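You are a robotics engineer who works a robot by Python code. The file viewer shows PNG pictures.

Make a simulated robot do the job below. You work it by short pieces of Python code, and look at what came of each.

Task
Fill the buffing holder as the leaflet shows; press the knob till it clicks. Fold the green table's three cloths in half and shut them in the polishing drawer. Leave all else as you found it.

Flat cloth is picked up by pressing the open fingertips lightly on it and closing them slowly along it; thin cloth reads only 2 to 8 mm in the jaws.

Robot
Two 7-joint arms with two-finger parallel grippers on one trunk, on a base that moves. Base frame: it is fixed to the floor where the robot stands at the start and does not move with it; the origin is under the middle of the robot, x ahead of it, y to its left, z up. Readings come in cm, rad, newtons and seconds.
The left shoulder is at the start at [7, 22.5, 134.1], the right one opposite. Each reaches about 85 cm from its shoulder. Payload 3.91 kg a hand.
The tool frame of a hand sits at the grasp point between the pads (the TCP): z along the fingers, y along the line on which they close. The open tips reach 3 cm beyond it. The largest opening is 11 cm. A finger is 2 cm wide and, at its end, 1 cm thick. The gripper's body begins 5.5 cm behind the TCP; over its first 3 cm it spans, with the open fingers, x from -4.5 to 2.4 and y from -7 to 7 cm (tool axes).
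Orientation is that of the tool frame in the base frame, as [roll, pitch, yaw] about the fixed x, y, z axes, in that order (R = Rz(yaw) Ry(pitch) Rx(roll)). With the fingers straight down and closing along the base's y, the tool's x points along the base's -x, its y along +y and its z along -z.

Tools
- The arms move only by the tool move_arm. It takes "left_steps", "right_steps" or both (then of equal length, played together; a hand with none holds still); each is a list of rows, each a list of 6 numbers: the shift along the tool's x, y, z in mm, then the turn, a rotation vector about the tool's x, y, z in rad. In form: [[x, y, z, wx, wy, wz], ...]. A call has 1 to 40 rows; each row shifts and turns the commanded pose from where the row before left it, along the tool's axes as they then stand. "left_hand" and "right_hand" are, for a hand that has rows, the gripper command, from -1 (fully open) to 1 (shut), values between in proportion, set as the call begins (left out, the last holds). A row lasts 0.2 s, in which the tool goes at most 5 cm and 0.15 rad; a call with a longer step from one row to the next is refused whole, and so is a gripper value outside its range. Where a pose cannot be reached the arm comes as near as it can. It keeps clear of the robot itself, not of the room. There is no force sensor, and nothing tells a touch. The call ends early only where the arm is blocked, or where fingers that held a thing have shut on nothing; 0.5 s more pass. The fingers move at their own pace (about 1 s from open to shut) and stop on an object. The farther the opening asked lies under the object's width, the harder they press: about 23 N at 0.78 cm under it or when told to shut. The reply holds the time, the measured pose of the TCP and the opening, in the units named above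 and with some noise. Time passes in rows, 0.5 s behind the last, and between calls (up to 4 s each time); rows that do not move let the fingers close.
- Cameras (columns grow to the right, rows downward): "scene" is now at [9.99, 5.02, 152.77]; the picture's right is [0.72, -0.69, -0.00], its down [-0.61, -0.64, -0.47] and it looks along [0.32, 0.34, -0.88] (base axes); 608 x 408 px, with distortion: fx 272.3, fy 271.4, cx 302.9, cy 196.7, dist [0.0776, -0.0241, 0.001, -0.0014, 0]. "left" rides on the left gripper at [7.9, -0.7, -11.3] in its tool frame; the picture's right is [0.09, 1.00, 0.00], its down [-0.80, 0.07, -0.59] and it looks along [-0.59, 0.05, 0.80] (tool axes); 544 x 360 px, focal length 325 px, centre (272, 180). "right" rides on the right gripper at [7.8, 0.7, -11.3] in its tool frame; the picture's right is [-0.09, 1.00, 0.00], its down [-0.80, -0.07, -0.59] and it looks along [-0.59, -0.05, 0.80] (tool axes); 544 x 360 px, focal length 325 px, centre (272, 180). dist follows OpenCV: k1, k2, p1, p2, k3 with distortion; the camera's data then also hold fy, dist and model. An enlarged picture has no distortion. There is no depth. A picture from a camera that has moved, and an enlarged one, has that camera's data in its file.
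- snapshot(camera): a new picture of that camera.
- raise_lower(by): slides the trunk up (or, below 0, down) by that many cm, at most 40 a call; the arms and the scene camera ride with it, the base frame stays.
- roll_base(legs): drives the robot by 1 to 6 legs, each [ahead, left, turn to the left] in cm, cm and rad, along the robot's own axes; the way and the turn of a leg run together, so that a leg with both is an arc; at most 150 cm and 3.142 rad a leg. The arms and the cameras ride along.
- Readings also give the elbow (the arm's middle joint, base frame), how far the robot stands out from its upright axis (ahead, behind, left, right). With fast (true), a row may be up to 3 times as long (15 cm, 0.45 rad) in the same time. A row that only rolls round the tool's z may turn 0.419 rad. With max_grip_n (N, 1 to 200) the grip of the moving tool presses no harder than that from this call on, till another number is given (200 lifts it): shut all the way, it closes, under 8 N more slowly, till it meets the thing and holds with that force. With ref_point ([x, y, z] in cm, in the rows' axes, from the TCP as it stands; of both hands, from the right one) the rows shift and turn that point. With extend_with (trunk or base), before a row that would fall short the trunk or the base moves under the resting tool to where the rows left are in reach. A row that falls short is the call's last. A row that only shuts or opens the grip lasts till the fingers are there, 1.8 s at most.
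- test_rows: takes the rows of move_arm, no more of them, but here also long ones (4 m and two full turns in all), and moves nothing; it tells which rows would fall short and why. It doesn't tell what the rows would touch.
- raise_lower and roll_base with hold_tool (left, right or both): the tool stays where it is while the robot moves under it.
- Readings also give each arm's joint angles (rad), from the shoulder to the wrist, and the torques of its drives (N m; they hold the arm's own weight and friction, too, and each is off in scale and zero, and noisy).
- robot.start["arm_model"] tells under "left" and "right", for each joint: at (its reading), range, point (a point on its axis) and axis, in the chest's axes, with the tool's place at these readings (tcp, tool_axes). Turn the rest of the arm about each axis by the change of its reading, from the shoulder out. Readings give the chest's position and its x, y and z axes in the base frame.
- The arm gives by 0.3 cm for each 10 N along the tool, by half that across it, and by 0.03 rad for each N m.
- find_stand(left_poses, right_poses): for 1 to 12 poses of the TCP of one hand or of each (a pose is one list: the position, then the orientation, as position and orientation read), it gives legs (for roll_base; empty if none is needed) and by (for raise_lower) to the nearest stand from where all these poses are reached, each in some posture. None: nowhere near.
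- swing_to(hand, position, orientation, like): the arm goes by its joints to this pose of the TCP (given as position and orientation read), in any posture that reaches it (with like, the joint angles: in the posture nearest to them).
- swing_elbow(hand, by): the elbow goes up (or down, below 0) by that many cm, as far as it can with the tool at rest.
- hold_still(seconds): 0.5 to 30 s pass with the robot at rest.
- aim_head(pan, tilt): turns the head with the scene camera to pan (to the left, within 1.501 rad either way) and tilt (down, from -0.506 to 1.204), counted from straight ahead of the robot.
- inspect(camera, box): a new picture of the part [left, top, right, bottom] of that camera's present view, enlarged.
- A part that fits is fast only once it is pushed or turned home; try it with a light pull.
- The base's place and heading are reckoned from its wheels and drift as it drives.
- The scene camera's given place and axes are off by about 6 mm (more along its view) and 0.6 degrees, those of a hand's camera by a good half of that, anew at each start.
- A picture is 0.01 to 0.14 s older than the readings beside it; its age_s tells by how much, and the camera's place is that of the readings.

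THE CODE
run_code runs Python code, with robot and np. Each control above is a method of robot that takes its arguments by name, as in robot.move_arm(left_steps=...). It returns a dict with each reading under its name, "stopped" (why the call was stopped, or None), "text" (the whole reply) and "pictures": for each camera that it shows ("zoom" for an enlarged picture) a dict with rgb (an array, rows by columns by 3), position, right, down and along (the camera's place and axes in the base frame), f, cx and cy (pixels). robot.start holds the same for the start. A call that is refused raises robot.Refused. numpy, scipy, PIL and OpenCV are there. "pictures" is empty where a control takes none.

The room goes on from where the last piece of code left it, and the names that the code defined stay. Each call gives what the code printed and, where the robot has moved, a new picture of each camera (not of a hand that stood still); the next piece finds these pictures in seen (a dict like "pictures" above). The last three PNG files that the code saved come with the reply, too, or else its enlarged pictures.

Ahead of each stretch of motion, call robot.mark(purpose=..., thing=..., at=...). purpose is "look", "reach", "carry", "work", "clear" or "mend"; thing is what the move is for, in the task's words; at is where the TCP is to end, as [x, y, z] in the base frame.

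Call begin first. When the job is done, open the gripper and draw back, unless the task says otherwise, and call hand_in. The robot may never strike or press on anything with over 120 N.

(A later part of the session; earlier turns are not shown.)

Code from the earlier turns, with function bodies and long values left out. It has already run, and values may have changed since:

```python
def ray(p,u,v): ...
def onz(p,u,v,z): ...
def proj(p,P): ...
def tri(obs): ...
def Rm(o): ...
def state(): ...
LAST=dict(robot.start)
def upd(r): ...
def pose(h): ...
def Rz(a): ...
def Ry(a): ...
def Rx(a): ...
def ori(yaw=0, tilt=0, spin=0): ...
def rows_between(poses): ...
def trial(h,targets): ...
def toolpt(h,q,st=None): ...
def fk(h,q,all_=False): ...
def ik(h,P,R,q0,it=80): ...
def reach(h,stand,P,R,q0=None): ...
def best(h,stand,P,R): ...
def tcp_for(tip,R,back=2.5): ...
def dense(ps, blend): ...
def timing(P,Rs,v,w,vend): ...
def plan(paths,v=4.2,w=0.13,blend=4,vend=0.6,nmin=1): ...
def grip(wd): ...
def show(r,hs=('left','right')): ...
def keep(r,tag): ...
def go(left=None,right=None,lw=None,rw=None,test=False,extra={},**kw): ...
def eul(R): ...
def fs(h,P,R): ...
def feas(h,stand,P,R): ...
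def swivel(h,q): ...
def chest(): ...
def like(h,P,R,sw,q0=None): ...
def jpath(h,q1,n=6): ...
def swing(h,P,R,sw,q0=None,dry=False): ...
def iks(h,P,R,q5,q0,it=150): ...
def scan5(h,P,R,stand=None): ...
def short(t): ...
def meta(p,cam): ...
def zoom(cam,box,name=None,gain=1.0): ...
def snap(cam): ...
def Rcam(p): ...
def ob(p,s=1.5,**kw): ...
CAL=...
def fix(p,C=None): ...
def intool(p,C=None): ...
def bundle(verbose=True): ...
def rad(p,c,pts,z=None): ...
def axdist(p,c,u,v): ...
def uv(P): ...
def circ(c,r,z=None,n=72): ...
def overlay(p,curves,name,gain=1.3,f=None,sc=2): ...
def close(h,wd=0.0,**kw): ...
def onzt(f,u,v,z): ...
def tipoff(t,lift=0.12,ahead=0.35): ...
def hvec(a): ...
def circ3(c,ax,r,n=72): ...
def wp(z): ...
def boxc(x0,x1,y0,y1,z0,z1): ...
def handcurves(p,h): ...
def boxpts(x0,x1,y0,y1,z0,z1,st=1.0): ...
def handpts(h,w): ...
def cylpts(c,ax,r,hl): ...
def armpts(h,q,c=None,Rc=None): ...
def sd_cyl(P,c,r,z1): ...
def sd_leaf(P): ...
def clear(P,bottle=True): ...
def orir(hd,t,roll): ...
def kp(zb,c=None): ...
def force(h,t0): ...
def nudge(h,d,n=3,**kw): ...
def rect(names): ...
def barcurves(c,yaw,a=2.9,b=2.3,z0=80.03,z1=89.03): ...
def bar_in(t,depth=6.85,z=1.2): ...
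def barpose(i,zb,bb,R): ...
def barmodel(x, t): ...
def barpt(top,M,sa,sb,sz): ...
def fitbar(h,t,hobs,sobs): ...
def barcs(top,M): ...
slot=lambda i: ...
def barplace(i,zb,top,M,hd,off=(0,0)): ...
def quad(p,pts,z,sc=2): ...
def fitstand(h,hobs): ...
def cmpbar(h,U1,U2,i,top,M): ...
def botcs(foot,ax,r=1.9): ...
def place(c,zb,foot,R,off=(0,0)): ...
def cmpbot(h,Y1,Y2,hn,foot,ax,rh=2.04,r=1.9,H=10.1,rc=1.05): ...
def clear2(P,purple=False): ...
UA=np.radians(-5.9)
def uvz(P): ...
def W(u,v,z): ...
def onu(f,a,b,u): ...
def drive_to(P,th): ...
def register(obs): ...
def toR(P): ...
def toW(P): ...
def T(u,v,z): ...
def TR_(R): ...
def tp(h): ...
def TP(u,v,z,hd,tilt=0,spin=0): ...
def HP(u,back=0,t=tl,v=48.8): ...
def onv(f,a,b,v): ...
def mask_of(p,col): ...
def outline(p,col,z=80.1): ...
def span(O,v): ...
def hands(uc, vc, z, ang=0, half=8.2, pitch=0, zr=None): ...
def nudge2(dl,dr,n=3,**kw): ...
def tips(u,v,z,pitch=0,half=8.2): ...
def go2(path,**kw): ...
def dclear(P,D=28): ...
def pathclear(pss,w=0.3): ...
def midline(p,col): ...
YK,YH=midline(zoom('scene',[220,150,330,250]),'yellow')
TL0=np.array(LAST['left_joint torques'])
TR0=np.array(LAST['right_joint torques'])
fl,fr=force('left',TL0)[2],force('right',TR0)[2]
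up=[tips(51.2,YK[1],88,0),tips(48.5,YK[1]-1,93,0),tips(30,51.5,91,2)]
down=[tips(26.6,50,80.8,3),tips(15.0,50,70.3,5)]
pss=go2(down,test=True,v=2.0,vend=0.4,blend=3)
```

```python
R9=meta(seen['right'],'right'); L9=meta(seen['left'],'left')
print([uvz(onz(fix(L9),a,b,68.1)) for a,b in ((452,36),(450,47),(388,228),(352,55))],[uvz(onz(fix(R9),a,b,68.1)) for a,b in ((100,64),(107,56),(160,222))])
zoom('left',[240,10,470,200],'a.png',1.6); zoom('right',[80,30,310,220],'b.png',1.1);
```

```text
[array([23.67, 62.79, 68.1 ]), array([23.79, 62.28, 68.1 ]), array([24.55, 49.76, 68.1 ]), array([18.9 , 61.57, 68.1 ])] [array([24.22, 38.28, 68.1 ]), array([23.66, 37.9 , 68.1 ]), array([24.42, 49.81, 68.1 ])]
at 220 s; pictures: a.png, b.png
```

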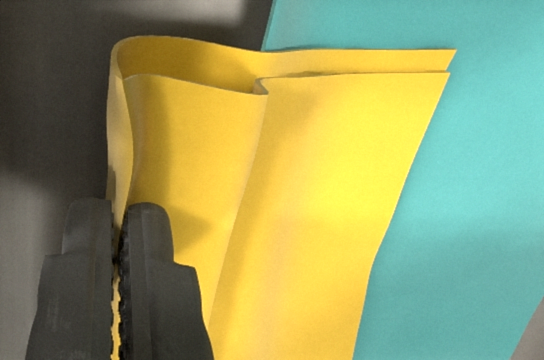

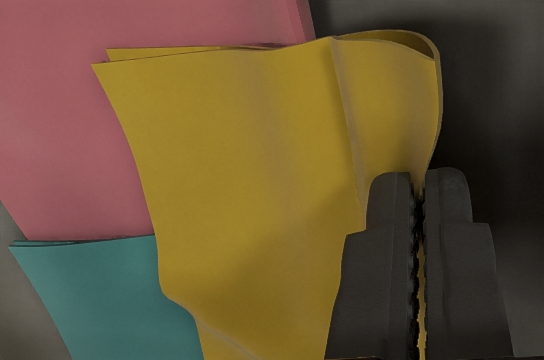

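```python
dr=[tips(13.4,50,70.5,4)]
pss=go2(dr,test=True); print(pathclear(pss,2.6))
r=go2(dr,v=0.6,vend=0.3)
robot.mark(purpose='clear',thing='yellow cloth',at=list(map(float,tips(16,50,81,3)[0][0])))
r=upd(robot.move_arm(left_steps=[[0]*6],right_steps=[[0]*6],left_hand=grip(2.6),right_hand=grip(2.6)))
r=go2([tips(13.3,50,74,4),tips(16,50,81.5,3)],v=2.5,vend=0.6,blend=2)
```

```text
rows 2 every row is in reach
{'table': 15.1, 'front': 1.1, 'rwall': 9.1, 'lwall': 7.5, 'floor': 2.4}
left [18.85, 56.87, 73.5] [3.067, -0.002, 1.47] w 0.23 q [0.681, 0.218, -2.229, 1.464, -0.539, -0.845, 1.108] el [31.4, 78.9, 116.2]
right [17.09, 40.49, 73.45] [-3.074, 0.003, -1.67] w 0.23 q [0.649, 0.506, -2.204, 1.593, -0.304, -0.84, 0.785] el [22.8, 16.4, 117.8]
t 221.3 stopped None chest [4.33, 53.99, 139.98]
 err left [ 0.03 -0.    0.01] [0.0015, -0.005, 0.0012]
 err right [-0.06 -0.07 -0.04] [0.0032, 0.0019, 0.0028]
left [21.53, 56.61, 84.56] [3.088, 0.0, 1.461] w 2.64 q [0.785, 0.365, -1.988, 1.833, -1.009, -0.937, 1.351] el [33.8, 82.7, 119.3]
right [19.79, 40.32, 84.51] [-3.086, -0.004, -1.677] w 2.64 q [0.733, 0.703, -1.972, 1.977, -0.74, -0.976, 0.981] el [22.4, 11.5, 121.7]
t 223.8 stopped None chest [4.38, 53.99, 140.1]
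 err left [0.07 0.01 0.06] [-0.0001, -0.0012, -0.0078]
 err right [-0.    0.03  0.01] [-0.0043, -0.0028, -0.0042]
at 224 s; pictures: scene, right, left
```

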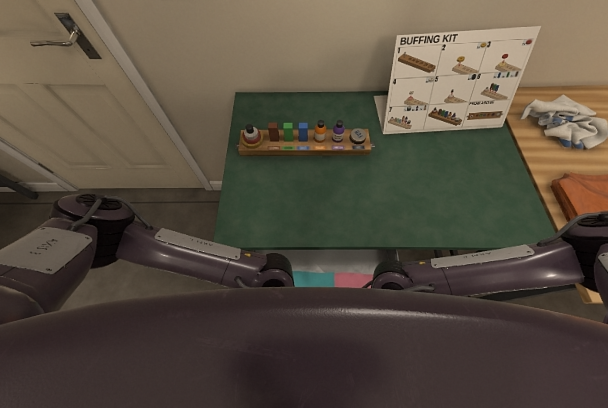

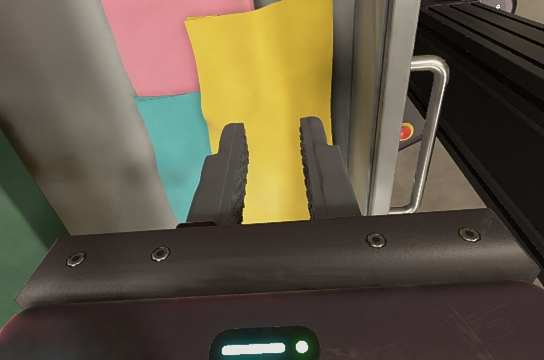

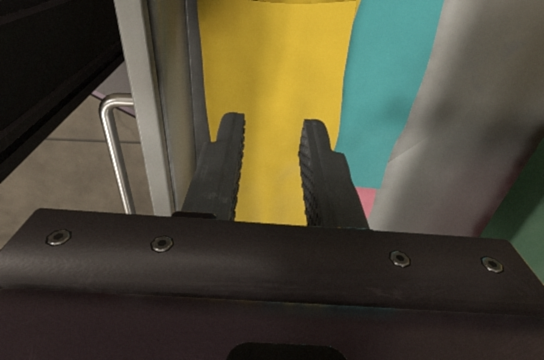

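```python
R9=meta(seen['right'],'right'); L9=meta(seen['left'],'left')
print([uvz(onz(fix(R9),a,b,68.0)) for a,b in ((185,18),(333,0),(333,100),(205,120))],[uvz(onz(fix(L9),a,b,68.0)) for a,b in ((199,0),(360,2),(210,130),(340,130))])
print('handle',onu(fix(R9),436,100,4.35),onu(fix(L9),118,160,4.35))
zoom('right',[100,0,380,190],'a.png',1.0)
robot.mark(purpose='reach',thing='polishing drawer handle',at=list(map(float,T(3.5,48.8,73.5))))
r=upd(robot.roll_base(legs=[drive_to(T(-15,60.5,0),UA-CAL['stand'][4][2])])); CAL['stand'][5]=CAL['stand'][4].copy(); STAND=5; show(r); print(tp('left'),tp('right'))
DA=zoom('scene',[230,75,410,195],'b.png',1.2); DB=zoom('scene',[230,190,420,305],'c.png',1.4)
```

```text
[array([23.4 , 38.01, 68.  ]), array([11.79, 37.78, 68.  ]), array([11.68, 45.73, 68.  ]), array([23.74, 46.87, 68.  ])] [array([11.03, 61.59, 68.  ]), array([23.13, 62.39, 68.  ]), array([11.54, 50.84, 68.  ]), array([23.89, 51.54, 68.  ])]
handle [ 4.35 44.64 71.92] [ 4.35 49.83 72.16]
left [8.15, 64.67, 84.5] [3.091, 0.007, 1.463] w 2.64 q [0.787, 0.368, -1.993, 1.834, -0.991, -0.93, 1.337] el [20.5, 90.9, 119.3]
right [6.46, 48.33, 84.52] [-3.084, -0.003, -1.674] w 2.64 q [0.733, 0.705, -1.974, 1.977, -0.738, -0.977, 0.977] el [9.19, 19.5, 121.7]
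t 225.6 stopped None chest [-9.0, 62.05, 140.11]
[ 1.78 64.87 84.5 ] [ 1.76 48.44 84.52]
at 226 s; pictures: scene, right, left, a.png, b.png, c.png
```

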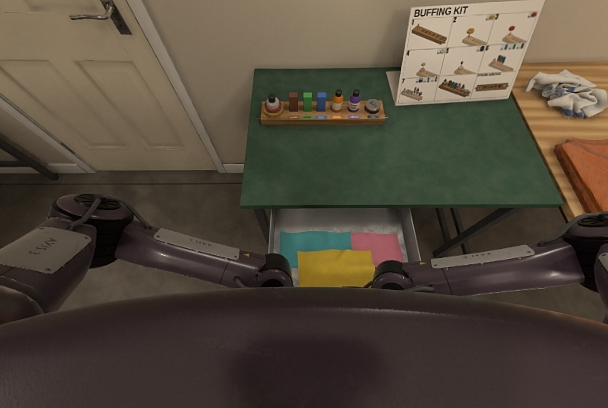

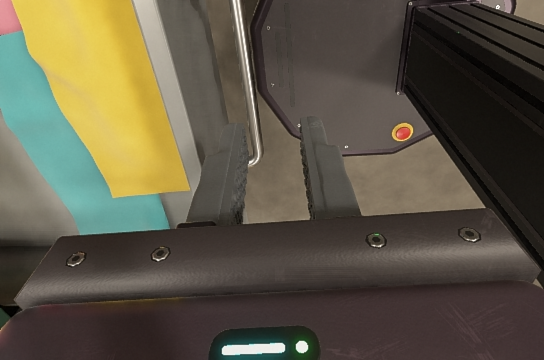

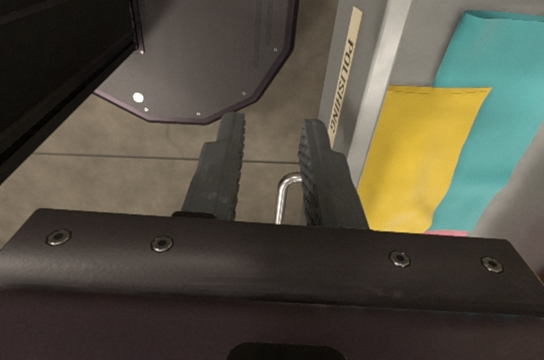

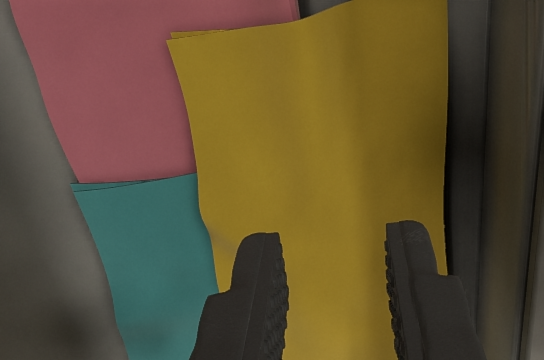

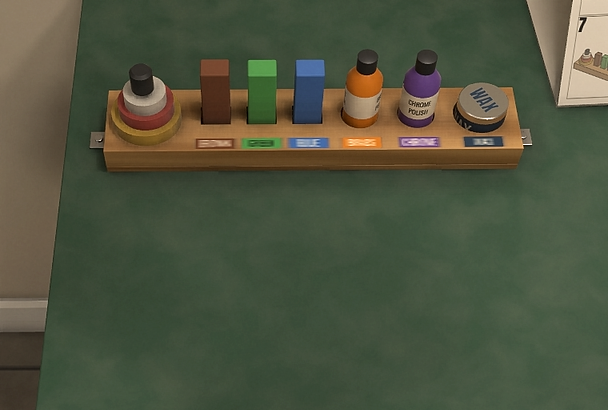

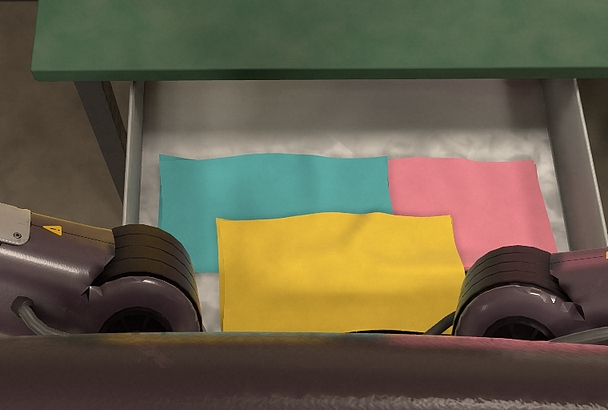

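```python
R10=meta(seen['right'],'right'); L10=meta(seen['left'],'left')
register([(DA,'hNL',104,149),(DA,'hNR',524,149),(DA,'hFL',108,89),(DA,'hFR',513,87),(DA,'lfBL',558,105),(DB,W(34.65,80.8,80.08),31,70)])
print(tp('left'),tp('right'))
for z in (72.3,72.5): print(z,uvz(onz(fix(R10),240,20,z)),uvz(onz(fix(R10),255,150,z)),uvz(onz(fix(L10),279,210,z)))
print('panel top',uvz(onz(fix(R10),152,0,76.8)),uvz(onz(fix(R10),198,160,76.8)))
def HR(u,back=0,t=35,v=48.8):
    zd=np.array([np.sin(np.radians(t)),0,-np.cos(np.radians(t))]); p=np.array([u,v,72.45])-zd*(1.3+back); return TP(*p,0,t,-90)
pss=go(right=[HR(4.35,6),HR(4.35)],test=True,blend=2); print(pathclear(pss,2.6))
go(right=[HR(4.35,6),HR(4.35),HR(32.8)],test=True,blend=[2,0.1]);
```

```text
stand [0.2304, -0.728, -0.0017] [-0.53  0.71 -0.94 -0.58  0.99  0.25 -0.41  0.35  0.25  0.9   0.68 -1.09]
[ 1.81 64.56 84.5 ] [ 1.78 48.13 84.52]
72.3 [ 4.3  44.11 72.3 ] [ 4.55 54.22 72.3 ] [ 4.19 51.18 72.3 ]
72.5 [ 4.27 44.08 72.5 ] [ 4.52 54.1  72.5 ] [ 4.15 51.36 72.5 ]
panel top [ 8.11 42.02 76.8 ] [ 7.96 52.14 76.8 ]
rows 8 every row is in reach
{'table': 27.9, 'front': 0.7, 'rwall': 18.4, 'lwall': 19.6, 'floor': 5.0}
rows 14 every row is in reach
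at 226 s; pictures: scene
```

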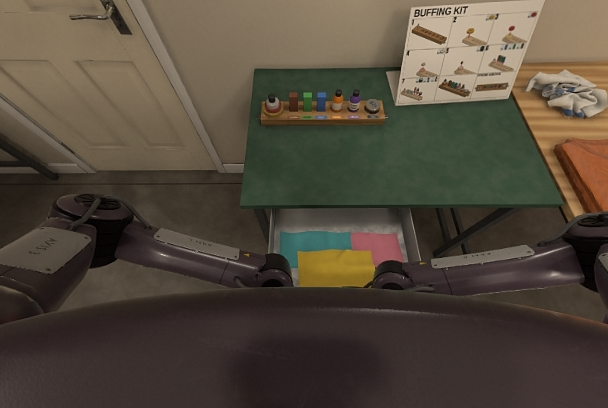

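```python
r=go(right=[HR(4.35,6),HR(4.35)],blend=2,v=3,vend=0.35)
robot.mark(purpose='work',thing='polishing drawer',at=list(map(float,HR(32.6)[0])))
r=go(right=[HR(32.45)],rw=1.5,v=2.2,vend=0.25); print(tp('right'))
T0=np.array(LAST['right_joint torques']); print(T0)
DC=zoom('scene',[250,185,420,270],'c.png',1.6); DD=zoom('right',[130,0,420,215],'a.png',1.5)
```

```text
right [8.38, 48.72, 73.49] [-2.532, -0.002, -1.674] w 2.64 q [0.361, 0.417, -2.276, 1.346, 0.925, -0.988, -0.11] el [3.2, 27.4, 113.4]
t 227.9 stopped None chest [-8.89, 62.0, 140.08]
 err right [ 0.03 -0.09 -0.02] [-0.0019, 0.0015, -0.002]
right [36.43, 46.08, 73.53] [-2.531, -0.002, -1.672] w 1.52 q [0.55, 0.372, -1.667, 1.023, 0.124, -0.66, 0.016] el [9.5, 28.5, 115.6]
t 231.2 stopped None chest [-8.74, 61.99, 140.11]
 err right [0.13 0.11 0.02] [-0.002, 0.0005, 0.0]
[31.82 48.92 73.53]
[ 7.56  0.48  3.26  4.03  0.86 -0.17  0.01]
at 231 s; pictures: scene, right, c.png, a.png
```

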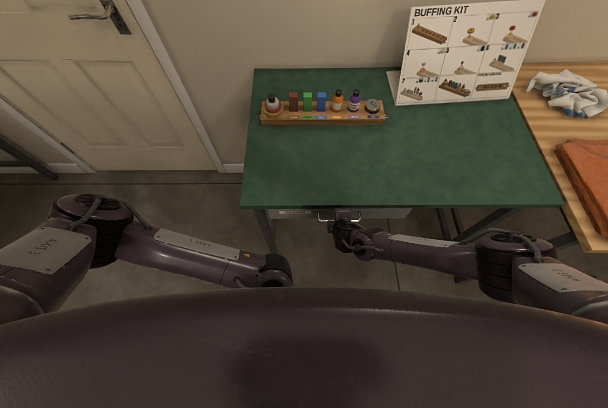

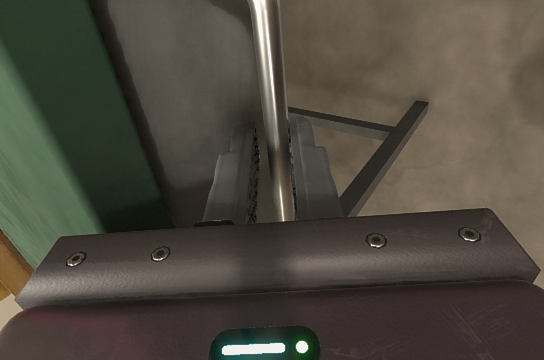

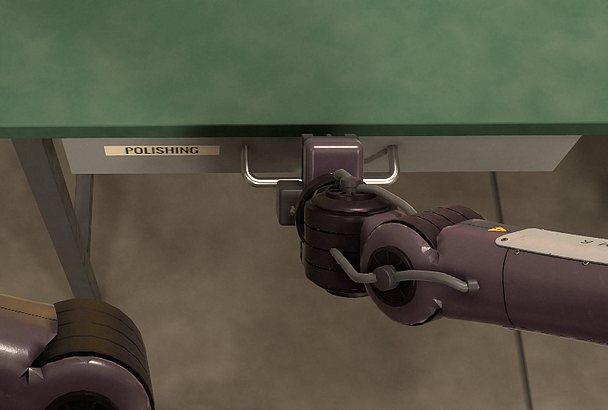

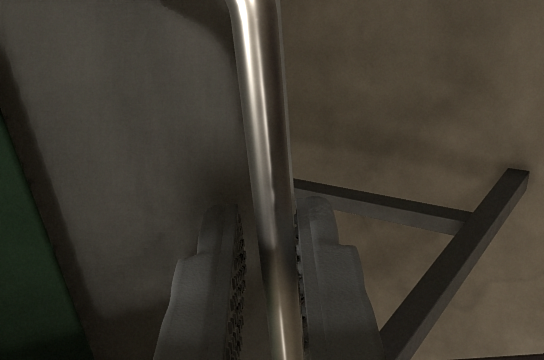

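```python
r=nudge('right',TR_(np.eye(3))@[0.3,0,0],3); print('F',force('right',T0),tp('right'))
```

```text
right [36.6, 46.05, 73.48] moved [ 0.17 -0.03 -0.05] w 1.55 stopped None tq [9.0, -0.18, 4.14, 3.36, 0.98, -0.1, 0.02]
F [ 5.43  1.25 -5.15] [31.99 48.91 73.48]
at 232 s; pictures: scene
```

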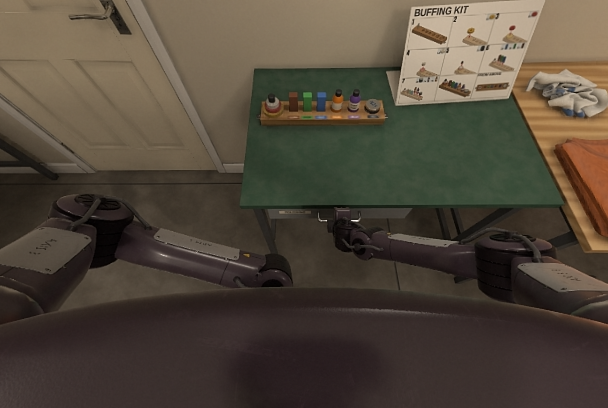

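```python
import inspect as _i
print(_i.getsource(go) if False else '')
print(tp('right'), tp('left'))
print(HR(32.4,7)); print(HR(20,12))
try:
    r=go(right=[HR(32.4,7), HR(20,12)], blend=2, test=True)
    print(r)
except Exception as e:
    print('ERR',e)
```

```text
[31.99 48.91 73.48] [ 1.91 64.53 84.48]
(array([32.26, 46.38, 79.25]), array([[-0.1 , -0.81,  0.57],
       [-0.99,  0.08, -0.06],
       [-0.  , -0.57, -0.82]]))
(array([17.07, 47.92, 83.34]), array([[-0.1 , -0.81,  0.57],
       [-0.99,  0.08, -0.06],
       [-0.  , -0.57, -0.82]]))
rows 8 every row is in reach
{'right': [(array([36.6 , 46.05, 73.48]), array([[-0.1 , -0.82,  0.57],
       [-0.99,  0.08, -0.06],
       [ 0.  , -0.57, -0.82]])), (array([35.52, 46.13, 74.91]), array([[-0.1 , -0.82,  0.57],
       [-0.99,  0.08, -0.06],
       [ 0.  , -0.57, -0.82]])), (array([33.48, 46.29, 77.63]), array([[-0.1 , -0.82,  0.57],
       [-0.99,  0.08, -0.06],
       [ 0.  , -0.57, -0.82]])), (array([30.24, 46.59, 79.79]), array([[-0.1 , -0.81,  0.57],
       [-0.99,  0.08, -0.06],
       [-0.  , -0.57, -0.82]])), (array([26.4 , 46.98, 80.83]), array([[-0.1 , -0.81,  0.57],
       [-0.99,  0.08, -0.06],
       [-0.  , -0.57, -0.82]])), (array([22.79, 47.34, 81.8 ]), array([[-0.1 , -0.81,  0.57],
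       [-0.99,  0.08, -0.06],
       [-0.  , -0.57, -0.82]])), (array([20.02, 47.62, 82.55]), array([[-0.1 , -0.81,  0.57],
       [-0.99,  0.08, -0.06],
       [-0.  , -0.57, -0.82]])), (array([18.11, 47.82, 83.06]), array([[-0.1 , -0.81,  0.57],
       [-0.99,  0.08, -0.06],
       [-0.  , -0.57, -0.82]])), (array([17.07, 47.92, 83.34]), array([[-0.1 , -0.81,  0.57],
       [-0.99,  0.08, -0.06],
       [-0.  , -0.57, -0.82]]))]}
at 232 s; pictures: scene
```

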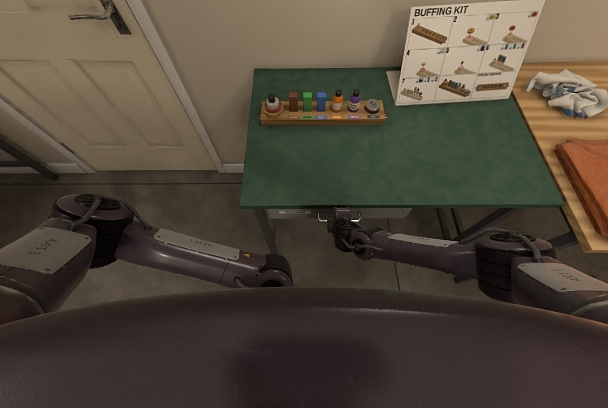

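```python
robot.mark(purpose='clear',thing='polishing drawer handle',at=[float(x) for x in HR(20,12)[0]])
close('right',2.6)
r=go(right=[HR(32.4,7), HR(20,12)], blend=2)
print(tp('right'), tp('left'))
```

```text
right [36.7, 46.02, 73.51] [-2.532, -0.002, -1.672] w 2.57 q [0.553, 0.367, -1.662, 1.014, 0.115, -0.654, 0.017] el [9.6, 28.7, 115.6]
t 233.6 stopped None chest [-8.75, 61.98, 140.11]
right [16.93, 47.85, 83.33] [-2.531, -0.002, -1.672] w 2.57 q [0.602, 0.628, -2.189, 1.773, 0.862, -1.096, -0.279] el [7.3, 21.5, 118.7]
t 235.6 stopped None chest [-8.85, 61.97, 140.11]
 err right [-0.14 -0.07 -0.01] [-0.002, 0.0005, 0.0]
[12.24 48.71 83.33] [ 1.91 64.51 84.48]
at 236 s; pictures: scene, right
```

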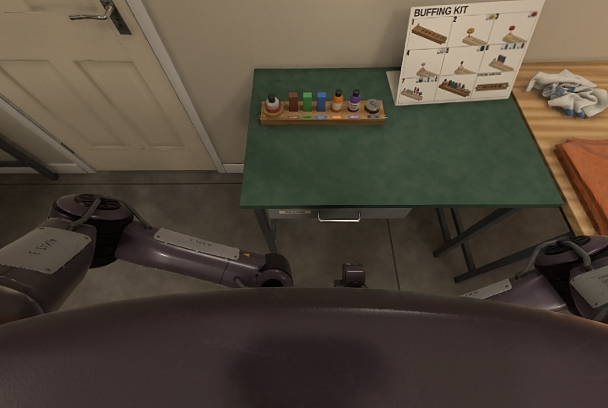

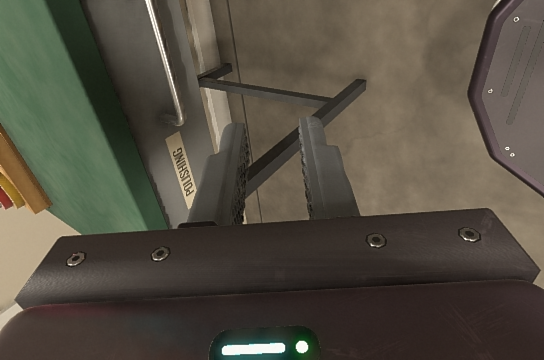

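```python
zoom('scene',[250,185,420,270],'c.png',1.6)
zoom('scene',[250,70,400,140],'d.png',1.4)
zoom('right',[60,0,300,240],'e.png',1.2)
print(pose('left')); print(pose('right'))
```

```text
(array([ 8.25, 64.61, 84.48]), array([[ 0.11,  0.99,  0.05],
       [ 0.99, -0.11, -0.01],
       [-0.  ,  0.05, -1.  ]]))
(array([16.93, 47.85, 83.33]), array([[-0.1 , -0.82,  0.57],
       [-0.99,  0.08, -0.06],
       [ 0.  , -0.57, -0.82]]))
at 236 s; pictures: c.png, d.png, e.png
```

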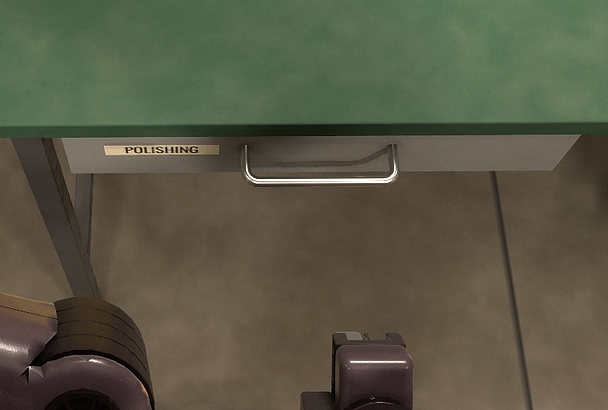

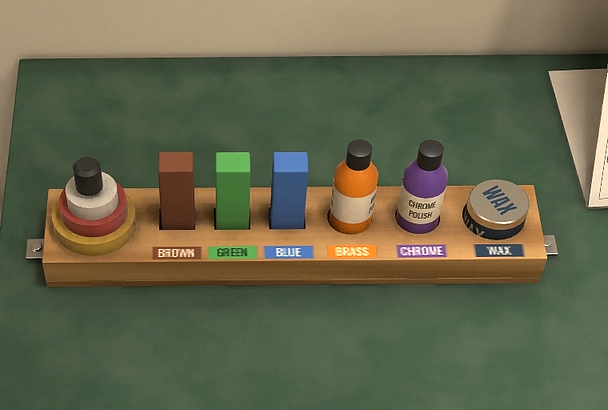

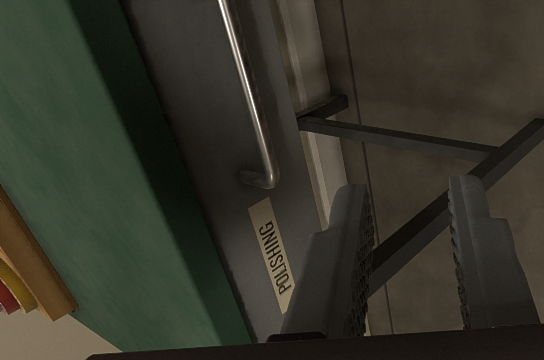

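```python
robot.mark(purpose='clear',thing='hands',at=[16.9,47.9,83.3])
r=robot.move_arm(left_steps=[[0,0,0,0,0,0]],right_steps=[[0,0,0,0,0,0]],left_hand=-1,right_hand=-1)
print(r['text'][:1200])
zoom('scene',[250,185,420,270],'c.png',1.6)
zoom('scene',[380,0,560,115],'f.png',1.0)
```

```text
clock: 237.2
left_position: [8.23, 64.6, 84.49]
left_orientation: [3.087, 0.003, 1.463]
left_gripper_width: 10.96
left_joint angles: [0.784, 0.367, -1.99, 1.833, -0.997, -0.937, 1.34]
left_joint torques: [8.89, -1.32, 4.49, 6.06, -0.14, -0.14, -0.16]
left_elbow: [20.4, 90.8, 119.19]
right_position: [16.97, 47.91, 83.34]
right_orientation: [-2.529, 0.004, -1.67]
right_gripper_width: 10.99
right_joint angles: [0.6, 0.627, -2.189, 1.773, 0.866, -1.091, -0.279]
right_joint torques: [3.8, 2.05, 2.25, 5.86, 0.6, 0.07, 0.03]
right_elbow: [7.2, 21.5, 118.6]
left joints allow a turn about the tool's z of: [4.887, -5.061]
right joints allow a turn about the tool's z of: [4.712, -3.491]
trunk travel left (down, up): [-89.6, 4.4]
robot x, y, heading: [-8.63, 61.98, -0.096]
stands out: [34.0, 26.0, 38.0, 47.0]
chest position: [-8.84, 61.95, 140.11]
chest axes: [[0.9952, -0.0981, -0.0024], [0.0981, 0.9952, 0.0005], [0.0023, -0.0008, 1.0]]
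head pan, tilt: [0.0, 1.1]
at 237 s; pictures: scene, right, left, c.png, f.png
```

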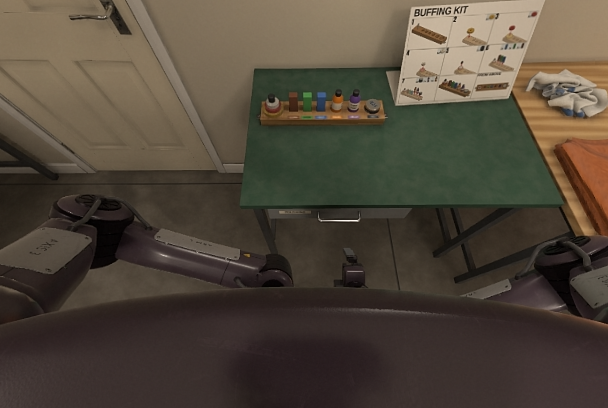

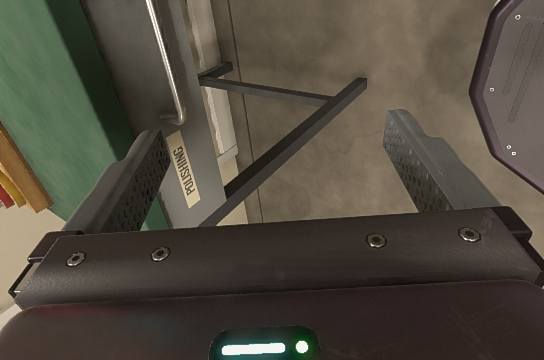

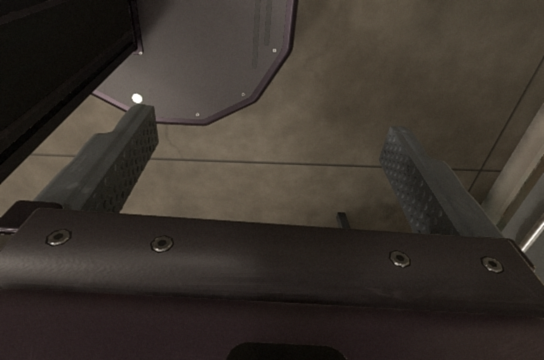

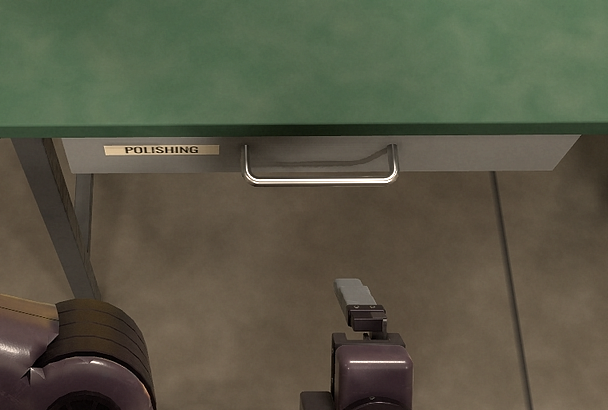

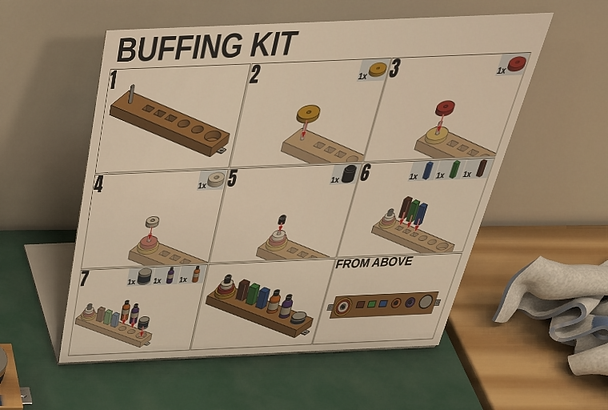

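Request:
hand_in()

```text
Handed in.
```

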